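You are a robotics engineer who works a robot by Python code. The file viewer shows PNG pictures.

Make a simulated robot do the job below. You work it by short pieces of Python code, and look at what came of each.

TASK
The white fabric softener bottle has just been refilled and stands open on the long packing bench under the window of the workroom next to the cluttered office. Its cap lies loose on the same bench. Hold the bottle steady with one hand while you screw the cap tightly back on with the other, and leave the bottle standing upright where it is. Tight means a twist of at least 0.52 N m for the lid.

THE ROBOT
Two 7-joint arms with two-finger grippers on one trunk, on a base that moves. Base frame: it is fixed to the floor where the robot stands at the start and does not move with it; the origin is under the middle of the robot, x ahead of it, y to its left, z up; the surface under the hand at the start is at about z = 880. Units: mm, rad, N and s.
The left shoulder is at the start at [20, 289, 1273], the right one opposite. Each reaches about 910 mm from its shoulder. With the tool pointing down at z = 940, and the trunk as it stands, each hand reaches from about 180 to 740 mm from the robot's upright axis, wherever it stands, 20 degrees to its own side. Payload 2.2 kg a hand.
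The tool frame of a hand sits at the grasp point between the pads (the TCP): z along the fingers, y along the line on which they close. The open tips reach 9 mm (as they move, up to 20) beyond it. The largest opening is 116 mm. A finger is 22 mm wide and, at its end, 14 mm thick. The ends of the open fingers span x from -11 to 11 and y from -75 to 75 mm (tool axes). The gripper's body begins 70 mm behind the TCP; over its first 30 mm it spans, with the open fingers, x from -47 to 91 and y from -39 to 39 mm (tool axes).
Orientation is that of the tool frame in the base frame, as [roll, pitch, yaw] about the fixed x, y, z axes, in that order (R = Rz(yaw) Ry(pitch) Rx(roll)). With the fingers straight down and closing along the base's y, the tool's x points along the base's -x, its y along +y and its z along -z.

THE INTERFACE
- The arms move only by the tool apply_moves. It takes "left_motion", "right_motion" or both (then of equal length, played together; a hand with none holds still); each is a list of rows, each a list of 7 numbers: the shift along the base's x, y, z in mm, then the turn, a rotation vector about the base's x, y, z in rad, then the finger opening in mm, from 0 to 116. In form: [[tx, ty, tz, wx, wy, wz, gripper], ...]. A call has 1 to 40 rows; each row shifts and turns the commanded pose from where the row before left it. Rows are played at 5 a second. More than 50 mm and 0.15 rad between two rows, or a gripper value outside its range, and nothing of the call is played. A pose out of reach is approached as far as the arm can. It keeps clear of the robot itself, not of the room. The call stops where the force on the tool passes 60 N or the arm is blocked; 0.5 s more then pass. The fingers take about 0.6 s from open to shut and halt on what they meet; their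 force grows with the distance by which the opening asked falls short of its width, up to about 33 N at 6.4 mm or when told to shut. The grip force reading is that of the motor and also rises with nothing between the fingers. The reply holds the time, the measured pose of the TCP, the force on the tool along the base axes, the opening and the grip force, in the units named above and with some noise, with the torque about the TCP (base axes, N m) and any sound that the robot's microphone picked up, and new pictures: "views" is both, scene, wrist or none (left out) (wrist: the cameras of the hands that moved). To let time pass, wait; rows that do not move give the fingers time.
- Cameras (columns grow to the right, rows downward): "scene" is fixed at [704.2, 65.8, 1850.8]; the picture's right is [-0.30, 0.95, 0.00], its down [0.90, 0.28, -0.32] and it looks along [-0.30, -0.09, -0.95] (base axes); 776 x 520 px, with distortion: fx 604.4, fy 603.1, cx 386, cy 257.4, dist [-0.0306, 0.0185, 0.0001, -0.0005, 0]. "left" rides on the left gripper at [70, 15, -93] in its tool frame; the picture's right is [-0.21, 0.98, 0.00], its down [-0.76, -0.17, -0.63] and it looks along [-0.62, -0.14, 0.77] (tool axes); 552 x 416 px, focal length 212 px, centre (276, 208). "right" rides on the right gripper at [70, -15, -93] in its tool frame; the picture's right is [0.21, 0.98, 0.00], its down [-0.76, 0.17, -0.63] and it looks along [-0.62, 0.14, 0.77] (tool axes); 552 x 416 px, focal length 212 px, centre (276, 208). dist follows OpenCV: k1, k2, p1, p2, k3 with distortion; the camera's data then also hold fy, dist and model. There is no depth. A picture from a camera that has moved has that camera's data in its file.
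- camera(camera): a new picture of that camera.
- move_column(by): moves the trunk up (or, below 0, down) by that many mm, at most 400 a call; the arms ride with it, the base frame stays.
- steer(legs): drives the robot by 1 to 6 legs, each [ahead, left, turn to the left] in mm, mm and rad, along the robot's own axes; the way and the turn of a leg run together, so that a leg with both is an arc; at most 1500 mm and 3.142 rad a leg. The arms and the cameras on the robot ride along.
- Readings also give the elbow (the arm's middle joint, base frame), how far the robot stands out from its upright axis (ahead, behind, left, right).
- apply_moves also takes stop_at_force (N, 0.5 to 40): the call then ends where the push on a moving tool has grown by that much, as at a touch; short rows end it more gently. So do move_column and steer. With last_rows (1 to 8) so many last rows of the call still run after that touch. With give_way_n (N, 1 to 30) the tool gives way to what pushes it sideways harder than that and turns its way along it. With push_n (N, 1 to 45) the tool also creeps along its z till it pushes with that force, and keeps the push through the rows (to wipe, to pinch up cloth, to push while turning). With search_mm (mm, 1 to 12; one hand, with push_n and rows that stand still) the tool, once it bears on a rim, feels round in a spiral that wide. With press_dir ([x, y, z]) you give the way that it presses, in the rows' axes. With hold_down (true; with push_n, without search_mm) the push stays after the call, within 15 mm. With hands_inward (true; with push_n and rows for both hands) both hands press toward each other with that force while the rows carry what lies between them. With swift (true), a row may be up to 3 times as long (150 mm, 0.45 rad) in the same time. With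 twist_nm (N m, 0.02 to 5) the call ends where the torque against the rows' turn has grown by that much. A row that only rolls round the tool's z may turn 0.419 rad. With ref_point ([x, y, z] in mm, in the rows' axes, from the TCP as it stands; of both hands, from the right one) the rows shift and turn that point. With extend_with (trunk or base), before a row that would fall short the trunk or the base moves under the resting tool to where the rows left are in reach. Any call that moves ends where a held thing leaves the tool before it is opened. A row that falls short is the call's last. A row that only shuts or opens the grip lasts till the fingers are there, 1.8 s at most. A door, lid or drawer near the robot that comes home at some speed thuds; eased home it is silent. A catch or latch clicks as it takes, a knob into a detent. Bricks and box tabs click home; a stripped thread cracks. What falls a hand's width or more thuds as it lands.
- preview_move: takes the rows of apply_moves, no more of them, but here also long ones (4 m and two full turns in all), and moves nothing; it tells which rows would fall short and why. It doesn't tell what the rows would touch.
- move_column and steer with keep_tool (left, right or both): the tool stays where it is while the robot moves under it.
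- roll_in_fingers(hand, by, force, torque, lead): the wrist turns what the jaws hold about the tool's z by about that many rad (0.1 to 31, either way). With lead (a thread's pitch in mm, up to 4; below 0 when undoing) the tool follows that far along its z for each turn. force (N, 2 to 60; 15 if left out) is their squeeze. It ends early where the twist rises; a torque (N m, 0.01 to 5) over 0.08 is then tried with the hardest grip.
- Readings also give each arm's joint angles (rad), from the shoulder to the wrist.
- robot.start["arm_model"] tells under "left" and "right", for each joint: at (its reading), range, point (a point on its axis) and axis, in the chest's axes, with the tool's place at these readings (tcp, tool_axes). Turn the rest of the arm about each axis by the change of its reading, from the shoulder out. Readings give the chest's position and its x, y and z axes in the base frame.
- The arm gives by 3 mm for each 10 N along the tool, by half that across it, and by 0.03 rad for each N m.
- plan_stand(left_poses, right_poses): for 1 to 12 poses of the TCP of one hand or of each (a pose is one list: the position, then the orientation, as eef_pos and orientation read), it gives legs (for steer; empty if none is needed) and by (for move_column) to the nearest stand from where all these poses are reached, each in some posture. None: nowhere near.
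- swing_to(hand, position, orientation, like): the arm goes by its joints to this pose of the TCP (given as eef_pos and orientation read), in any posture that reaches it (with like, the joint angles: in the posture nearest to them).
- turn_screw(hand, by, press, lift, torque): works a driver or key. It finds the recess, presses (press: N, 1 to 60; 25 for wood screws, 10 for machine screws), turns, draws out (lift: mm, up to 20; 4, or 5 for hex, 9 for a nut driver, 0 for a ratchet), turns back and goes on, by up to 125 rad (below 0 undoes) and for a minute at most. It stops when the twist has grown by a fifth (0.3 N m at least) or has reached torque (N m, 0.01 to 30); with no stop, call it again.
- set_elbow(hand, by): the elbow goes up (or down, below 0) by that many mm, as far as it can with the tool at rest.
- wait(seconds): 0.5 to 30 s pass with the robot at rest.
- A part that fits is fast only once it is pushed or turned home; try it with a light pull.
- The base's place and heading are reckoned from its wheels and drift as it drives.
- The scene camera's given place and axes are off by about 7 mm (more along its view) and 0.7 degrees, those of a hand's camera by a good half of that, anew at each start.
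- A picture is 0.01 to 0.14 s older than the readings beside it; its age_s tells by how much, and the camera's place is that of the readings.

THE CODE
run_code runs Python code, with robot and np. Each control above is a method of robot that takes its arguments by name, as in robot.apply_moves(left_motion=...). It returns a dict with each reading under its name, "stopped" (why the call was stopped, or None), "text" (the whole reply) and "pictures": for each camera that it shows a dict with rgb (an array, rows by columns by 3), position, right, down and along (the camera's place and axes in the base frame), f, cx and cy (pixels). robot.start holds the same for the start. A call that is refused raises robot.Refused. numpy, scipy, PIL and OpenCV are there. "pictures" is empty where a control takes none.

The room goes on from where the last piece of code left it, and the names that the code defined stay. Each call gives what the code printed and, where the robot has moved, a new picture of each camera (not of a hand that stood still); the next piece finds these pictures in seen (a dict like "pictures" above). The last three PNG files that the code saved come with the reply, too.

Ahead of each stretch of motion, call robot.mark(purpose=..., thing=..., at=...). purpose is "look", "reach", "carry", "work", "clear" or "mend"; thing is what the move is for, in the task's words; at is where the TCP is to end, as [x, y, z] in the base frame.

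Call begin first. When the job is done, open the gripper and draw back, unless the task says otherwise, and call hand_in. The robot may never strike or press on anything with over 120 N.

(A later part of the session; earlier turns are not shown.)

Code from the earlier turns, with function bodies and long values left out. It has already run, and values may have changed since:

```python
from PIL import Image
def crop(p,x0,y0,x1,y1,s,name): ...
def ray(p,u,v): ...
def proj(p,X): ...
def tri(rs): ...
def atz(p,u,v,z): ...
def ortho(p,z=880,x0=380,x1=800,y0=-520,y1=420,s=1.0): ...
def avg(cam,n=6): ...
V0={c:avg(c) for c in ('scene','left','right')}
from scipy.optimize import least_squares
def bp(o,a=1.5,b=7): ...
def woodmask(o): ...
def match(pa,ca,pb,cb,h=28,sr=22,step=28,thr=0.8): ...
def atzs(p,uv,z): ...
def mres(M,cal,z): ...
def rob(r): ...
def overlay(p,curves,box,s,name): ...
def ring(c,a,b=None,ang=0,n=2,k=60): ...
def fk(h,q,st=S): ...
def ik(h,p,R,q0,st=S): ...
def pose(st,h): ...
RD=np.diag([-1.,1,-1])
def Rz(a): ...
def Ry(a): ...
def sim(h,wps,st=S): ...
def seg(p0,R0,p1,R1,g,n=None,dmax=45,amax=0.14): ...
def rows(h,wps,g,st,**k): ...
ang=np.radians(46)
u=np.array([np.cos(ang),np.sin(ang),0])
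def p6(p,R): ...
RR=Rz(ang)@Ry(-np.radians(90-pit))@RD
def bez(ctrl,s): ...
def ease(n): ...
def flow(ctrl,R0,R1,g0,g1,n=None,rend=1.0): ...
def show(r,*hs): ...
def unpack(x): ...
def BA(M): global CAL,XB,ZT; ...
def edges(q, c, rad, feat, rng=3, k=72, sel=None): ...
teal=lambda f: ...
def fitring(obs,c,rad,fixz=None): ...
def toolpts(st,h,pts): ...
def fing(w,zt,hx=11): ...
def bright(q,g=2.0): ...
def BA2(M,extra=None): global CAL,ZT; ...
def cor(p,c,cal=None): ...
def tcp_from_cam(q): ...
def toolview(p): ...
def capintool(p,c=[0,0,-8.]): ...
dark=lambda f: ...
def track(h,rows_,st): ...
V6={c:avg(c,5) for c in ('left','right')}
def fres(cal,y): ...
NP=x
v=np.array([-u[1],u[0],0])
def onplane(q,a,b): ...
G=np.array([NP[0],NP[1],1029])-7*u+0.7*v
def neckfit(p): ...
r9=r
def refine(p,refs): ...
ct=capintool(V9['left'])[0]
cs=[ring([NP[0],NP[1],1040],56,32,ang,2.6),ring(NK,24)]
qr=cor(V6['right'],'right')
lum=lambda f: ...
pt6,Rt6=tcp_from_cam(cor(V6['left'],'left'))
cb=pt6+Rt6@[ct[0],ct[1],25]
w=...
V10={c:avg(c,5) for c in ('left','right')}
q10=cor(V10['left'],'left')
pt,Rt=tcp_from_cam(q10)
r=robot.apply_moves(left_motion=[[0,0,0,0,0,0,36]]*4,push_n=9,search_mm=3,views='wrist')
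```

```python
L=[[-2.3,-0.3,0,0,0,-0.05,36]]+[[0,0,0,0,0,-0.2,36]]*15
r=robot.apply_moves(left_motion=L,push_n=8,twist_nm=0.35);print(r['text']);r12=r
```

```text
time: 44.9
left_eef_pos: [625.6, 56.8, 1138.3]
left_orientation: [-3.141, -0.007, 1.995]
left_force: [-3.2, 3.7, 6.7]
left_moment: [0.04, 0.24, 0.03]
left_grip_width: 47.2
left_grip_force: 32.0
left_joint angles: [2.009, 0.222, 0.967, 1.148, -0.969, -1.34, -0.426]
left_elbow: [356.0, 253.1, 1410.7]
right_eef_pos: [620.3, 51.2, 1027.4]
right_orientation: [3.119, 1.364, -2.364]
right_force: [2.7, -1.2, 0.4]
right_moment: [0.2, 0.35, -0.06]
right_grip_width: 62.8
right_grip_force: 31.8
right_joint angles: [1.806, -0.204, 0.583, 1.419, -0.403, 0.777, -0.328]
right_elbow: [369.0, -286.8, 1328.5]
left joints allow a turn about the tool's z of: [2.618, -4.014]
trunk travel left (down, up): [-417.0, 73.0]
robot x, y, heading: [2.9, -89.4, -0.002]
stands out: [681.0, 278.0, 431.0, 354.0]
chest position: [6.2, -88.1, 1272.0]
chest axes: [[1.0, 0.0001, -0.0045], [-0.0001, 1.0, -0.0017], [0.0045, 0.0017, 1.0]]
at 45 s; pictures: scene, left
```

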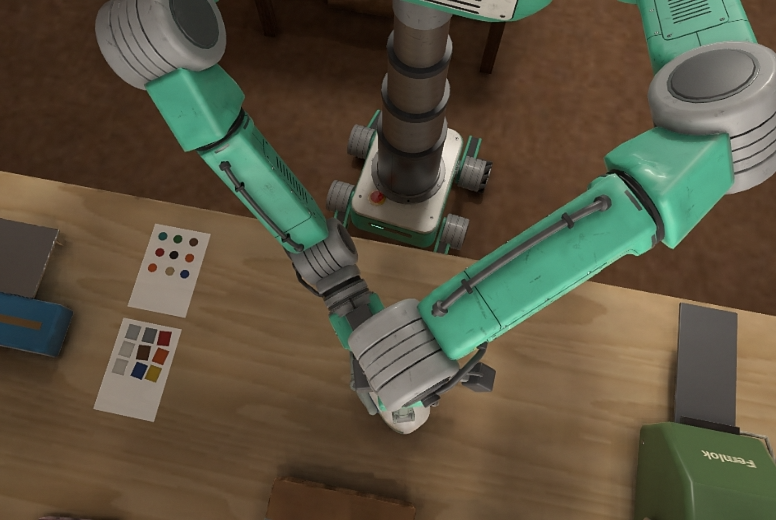

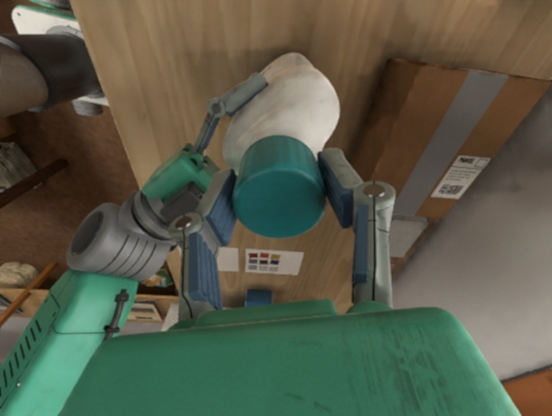

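```python
L=[[-0.5,0.5,0,0,0,-0.16,36]]*2+[[0,0,0,0,0,-0.16,36]]*13
r=robot.apply_moves(left_motion=L,push_n=8,twist_nm=0.3);print(r['text']);r13=r
```

```text
time: 47.4
left_eef_pos: [625.9, 57.0, 1136.0]
left_orientation: [-3.139, -0.001, 0.612]
left_force: [0.8, 1.7, -0.6]
left_moment: [0.14, 0.08, -0.48]
left_grip_width: 47.2
left_grip_force: 32.3
left_joint angles: [1.963, 0.257, 1.061, 1.157, -1.059, -1.382, -1.775]
left_elbow: [356.8, 260.8, 1397.8]
right_eef_pos: [618.4, 52.3, 1028.5]
right_orientation: [-3.124, 1.361, -2.314]
right_force: [-1.5, -0.2, 0.1]
right_moment: [0.07, 0.08, 0.52]
right_grip_width: 62.8
right_grip_force: 32.4
right_joint angles: [1.81, -0.206, 0.581, 1.424, -0.408, 0.777, -0.333]
right_elbow: [366.8, -288.9, 1328.9]
left joints allow a turn about the tool's z of: [1.222, -5.411]
trunk travel left (down, up): [-417.0, 73.0]
robot x, y, heading: [2.8, -89.4, -0.002]
stands out: [718.0, 278.0, 441.0, 354.0]
chest position: [6.6, -88.6, 1273.0]
chest axes: [[1.0, 0.0001, -0.0052], [-0.0001, 1.0, -0.0017], [0.0052, 0.0017, 1.0]]
stopped in row 11 (left hand): the torque grew by the amount asked; the commanded pose is now the measured one
at 47 s; pictures: scene, left
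```

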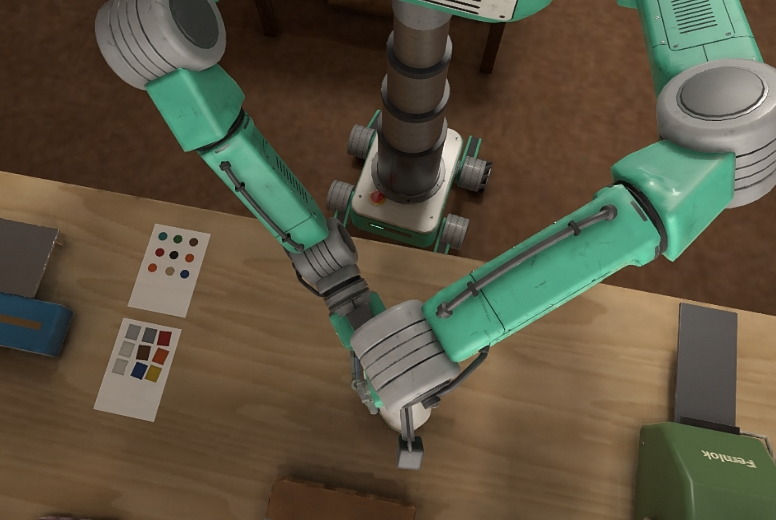

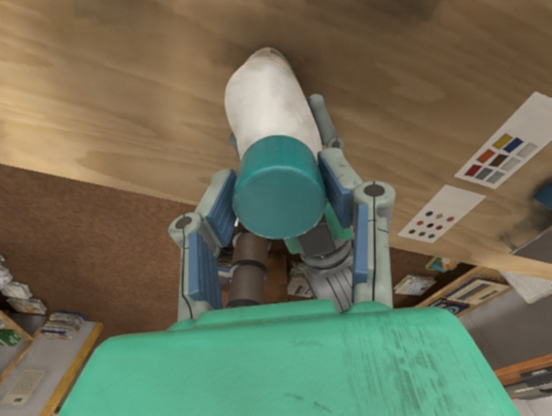

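```python
r=robot.apply_moves(left_motion=[[0,0,0,0,0,-0.02,36]]*5)
for i in range(10):
    print(r['stopped'],r['left_orientation'],r['left_eef_pos'],r['left_force'],r['left_moment'],r['right_moment'],[(k,r[k]) for k in r if 'sound' in k or 'heard' in k])
    T=(r['left_moment'][2]-r['right_moment'][2])/2
    if r['stopped'] or T>0.70 or r['left_moment'][2]>0.78: break
    r=robot.apply_moves(left_motion=[[0,0,0,0,0,-0.015,36]]*(3 if T<0.5 else 2))
print(r['text']);r14=r
```

```text
None [3.139, -0.001, 0.551] [626.3, 57.8, 1136.5] [2.6, 1.0, -0.2] [0.0, 0.01, 0.66] [0.05, -0.03, -0.63] []
None [3.141, 0.001, 0.521] [626.5, 57.9, 1136.5] [1.5, 1.8, 0.6] [0.01, -0.02, 0.67] [0.1, -0.08, -0.66] []
None [3.138, 0.001, 0.487] [626.4, 58.0, 1136.4] [1.5, -0.2, -0.8] [0.07, -0.07, 0.74] [0.05, 0.01, -0.7] []
time: 50.0
left_eef_pos: [626.4, 58.0, 1136.4]
left_orientation: [3.138, 0.001, 0.487]
left_force: [1.5, -0.2, -0.8]
left_moment: [0.07, -0.07, 0.74]
left_grip_width: 47.2
left_grip_force: 32.6
left_joint angles: [1.96, 0.258, 1.07, 1.155, -1.065, -1.382, -1.899]
left_elbow: [357.8, 263.1, 1397.1]
right_eef_pos: [620.6, 52.3, 1028.1]
right_orientation: [-3.101, 1.361, -2.332]
right_force: [-1.3, 0.8, 0.3]
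right_moment: [0.05, 0.01, -0.7]
right_grip_width: 62.8
right_grip_force: 31.9
right_joint angles: [1.815, -0.225, 0.576, 1.431, -0.337, 0.805, -0.365]
right_elbow: [364.4, -283.2, 1333.4]
left joints allow a turn about the tool's z of: [1.047, -5.585]
trunk travel left (down, up): [-417.0, 73.0]
robot x, y, heading: [2.9, -89.4, -0.002]
stands out: [721.0, 278.0, 442.0, 355.0]
chest position: [6.9, -88.4, 1273.0]
chest axes: [[1.0, 0.0001, -0.0054], [-0.0001, 1.0, -0.0018], [0.0054, 0.0018, 1.0]]
at 50 s; pictures: scene, left
```

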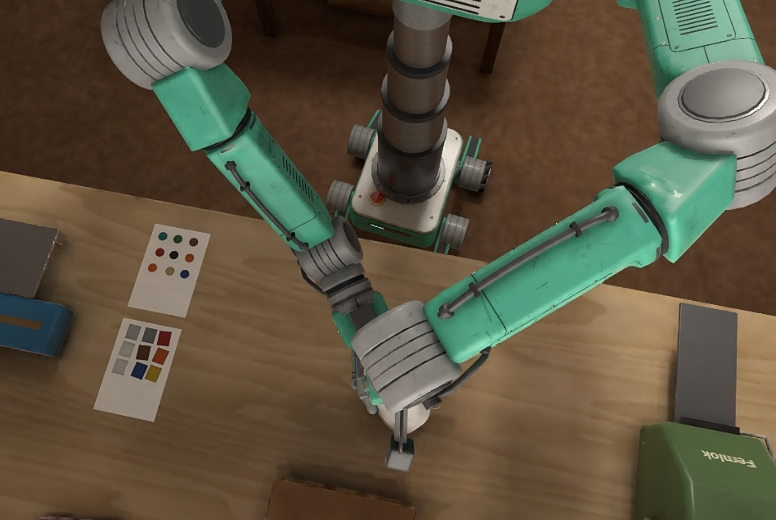

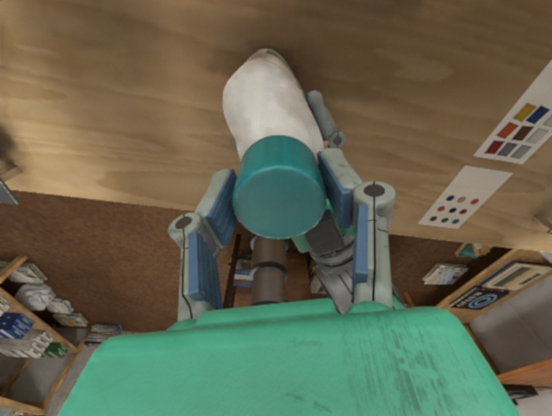

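```python
robot.mark(purpose='clear',thing='cap',at=[590.,90.,1250.])
r=robot.apply_moves(left_motion=[[0,0,0,0,0,0,80]]);show(r,'left','right')
robot.mark(purpose='clear',thing='fabric softener bottle',at=[float(a) for a in G-140*u])
r=robot.apply_moves(left_motion=[[0,0,z,0,0,0,80] for z in (8,16,22,22)],right_motion=[[0,0,0,0,0,0,g] for g in (68,85,105,105)]);show(r,'left','right')
if r['stopped'] is None and r['right_grip_width']>95:
    Rm=flow([np.zeros(3),-140*u],RR,RR,105,105,n=7)
    L=flow([np.zeros(3),[-60,50,50]],RD,RD,80,80,n=7)
    r=robot.apply_moves(left_motion=L,right_motion=Rm);print(r['text'])
    VF={c:avg(c,5) for c in ('scene','left','right')}
    cs=[ring([NP[0],NP[1],1112],24),ring([NP[0],NP[1],1146],24),ring([NP[0],NP[1],1040],56,33,ang,2.6)]
    overlay(bright(cor(VF['right'],'right'),1.4),cs,(200,110,330,270),6,'a.png')
    a=overlay(cor(V0['scene'],'scene'),cs[1:],(340,330,460,450),5,None);b=overlay(cor(VF['scene'],'scene'),cs[1:],(340,330,460,450),5,None)
    Image.fromarray(np.hstack([a,b])).save('b.png')
```

```text
t 51.0 stopped None
left ('eef_pos', [626.6, 56.0, 1137.1]) ('orientation', [3.14, 0.002, 0.471]) ('force', [-0.6, -0.4, 1.3]) ('moment', [-0.03, 0.01, 0.0]) ('grip_width', 78.6) ('grip_force', 0.1) ('joint angles', [1.96, 0.26, 1.072, 1.159, -1.065, -1.384, -1.915]) ('elbow', [357.8, 263.1, 1397.1])
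right ('eef_pos', [620.6, 52.4, 1028.1]) ('orientation', [-3.104, 1.362, -2.312]) ('force', [0.4, 0.7, 0.3]) ('moment', [0.0, -0.06, 0.01]) ('grip_width', 62.8) ('grip_force', 31.7) ('joint angles', [1.812, -0.215, 0.578, 1.424, -0.379, 0.789, -0.347]) ('elbow', [368.5, -286.0, 1333.2])
t 52.4 stopped None
left ('eef_pos', [623.7, 58.2, 1205.9]) ('orientation', [3.14, 0.002, 0.471]) ('force', [0.3, 0.4, -0.4]) ('moment', [0.03, 0.02, -0.02]) ('grip_width', 78.6) ('grip_force', 0.0) ('joint angles', [2.035, 0.246, 1.115, 1.091, -1.023, -1.503, -1.948]) ('elbow', [348.3, 259.1, 1422.7])
right ('eef_pos', [620.6, 51.8, 1028.1]) ('orientation', [-3.108, 1.362, -2.314]) ('force', [0.5, -0.8, -0.4]) ('moment', [-0.01, -0.03, 0.01]) ('grip_width', 103.8) ('grip_force', 0.0) ('joint angles', [1.813, -0.213, 0.578, 1.426, -0.379, 0.787, -0.347]) ('elbow', [368.5, -286.0, 1333.2])
time: 54.2
left_eef_pos: [566.8, 107.6, 1253.9]
left_orientation: [3.14, 0.002, 0.471]
left_force: [-0.4, -0.6, -0.1]
left_moment: [0.01, -0.02, -0.02]
left_grip_width: 78.6
left_grip_force: 0.0
left_joint angles: [2.178, 0.447, 1.134, 1.374, -1.016, -1.545, -1.871]
left_elbow: [307.4, 330.9, 1454.8]
right_eef_pos: [521.4, -49.1, 1027.8]
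right_orientation: [-3.104, 1.359, -2.313]
right_force: [-0.6, 0.9, 0.7]
right_moment: [0.02, 0.0, 0.02]
right_grip_width: 103.8
right_grip_force: 0.1
right_joint angles: [1.927, -0.045, 0.51, 1.941, -0.428, 1.119, -0.424]
right_elbow: [369.2, -349.6, 1371.5]
left joints allow a turn about the tool's z of: [1.222, -5.76]
right joints allow a turn about the tool's z of: [6.283, -0.873]
trunk travel left (down, up): [-417.0, 73.0]
robot x, y, heading: [2.8, -89.4, -0.002]
stands out: [662.0, 278.0, 505.0, 350.0]
chest position: [5.1, -89.6, 1271.8]
chest axes: [[1.0, 0.0001, -0.0048], [-0.0001, 1.0, -0.0012], [0.0048, 0.0012, 1.0]]
scene [0. 0. 0.] [ 704.2   65.8 1850.8]
left [0. 0. 0.] [ 637.7  126.3 1346.8]
right [0. 0. 0.] [ 459.2 -134.7  978.3]
at 54 s; pictures: scene, right, left, a.png, b.png
```

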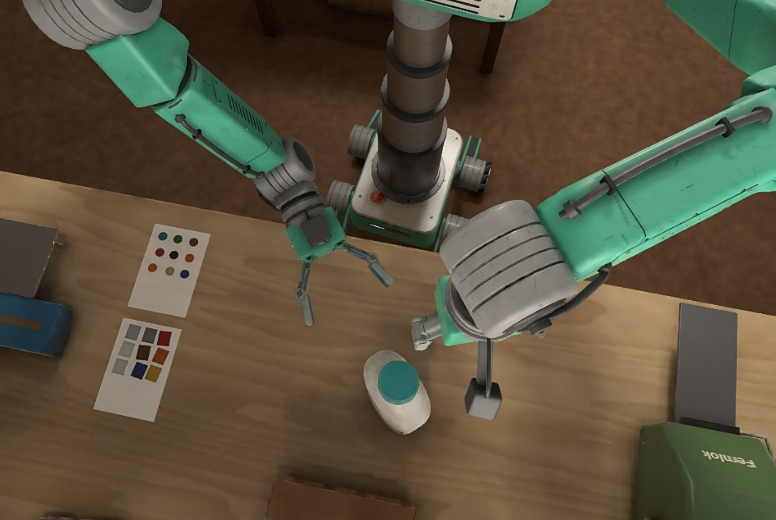

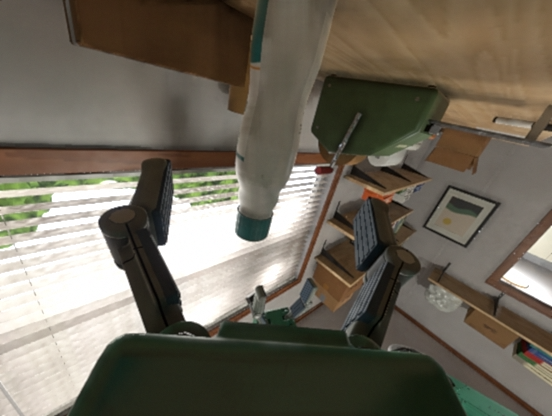

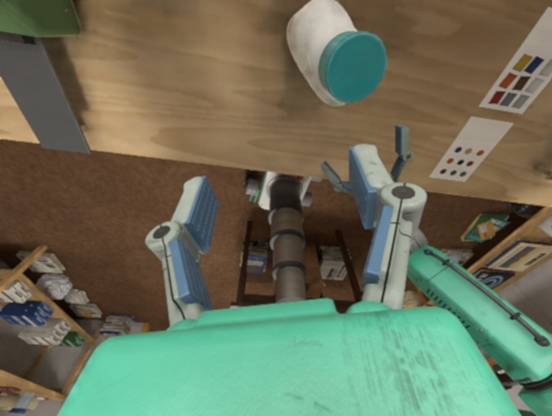

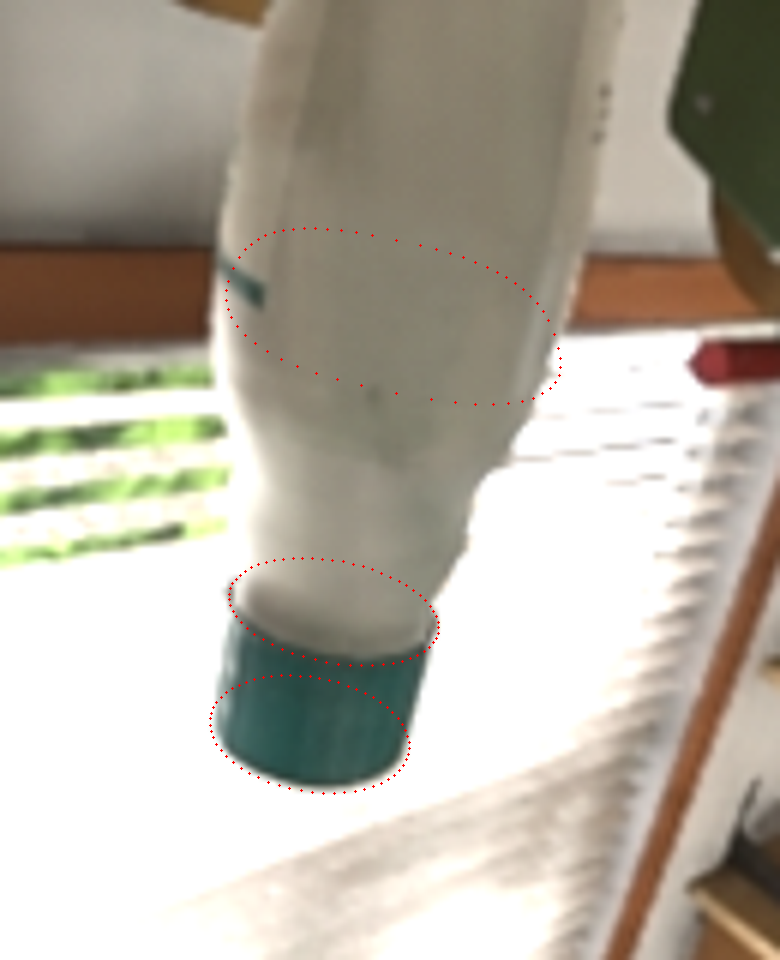

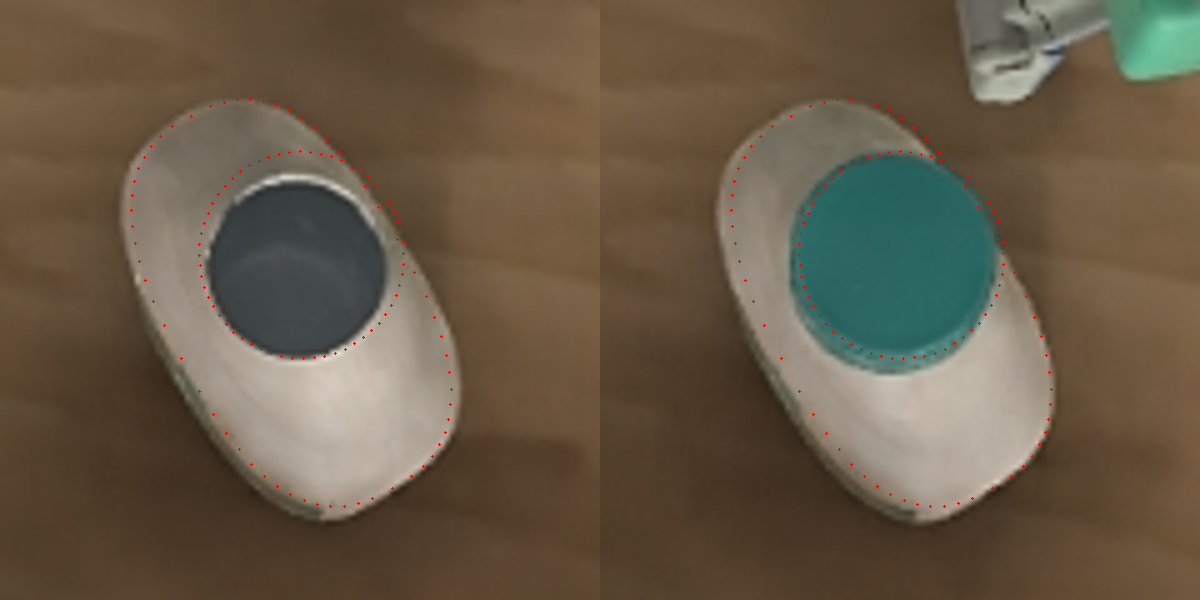

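Request:
hand_in()

```text
Handed in.
```

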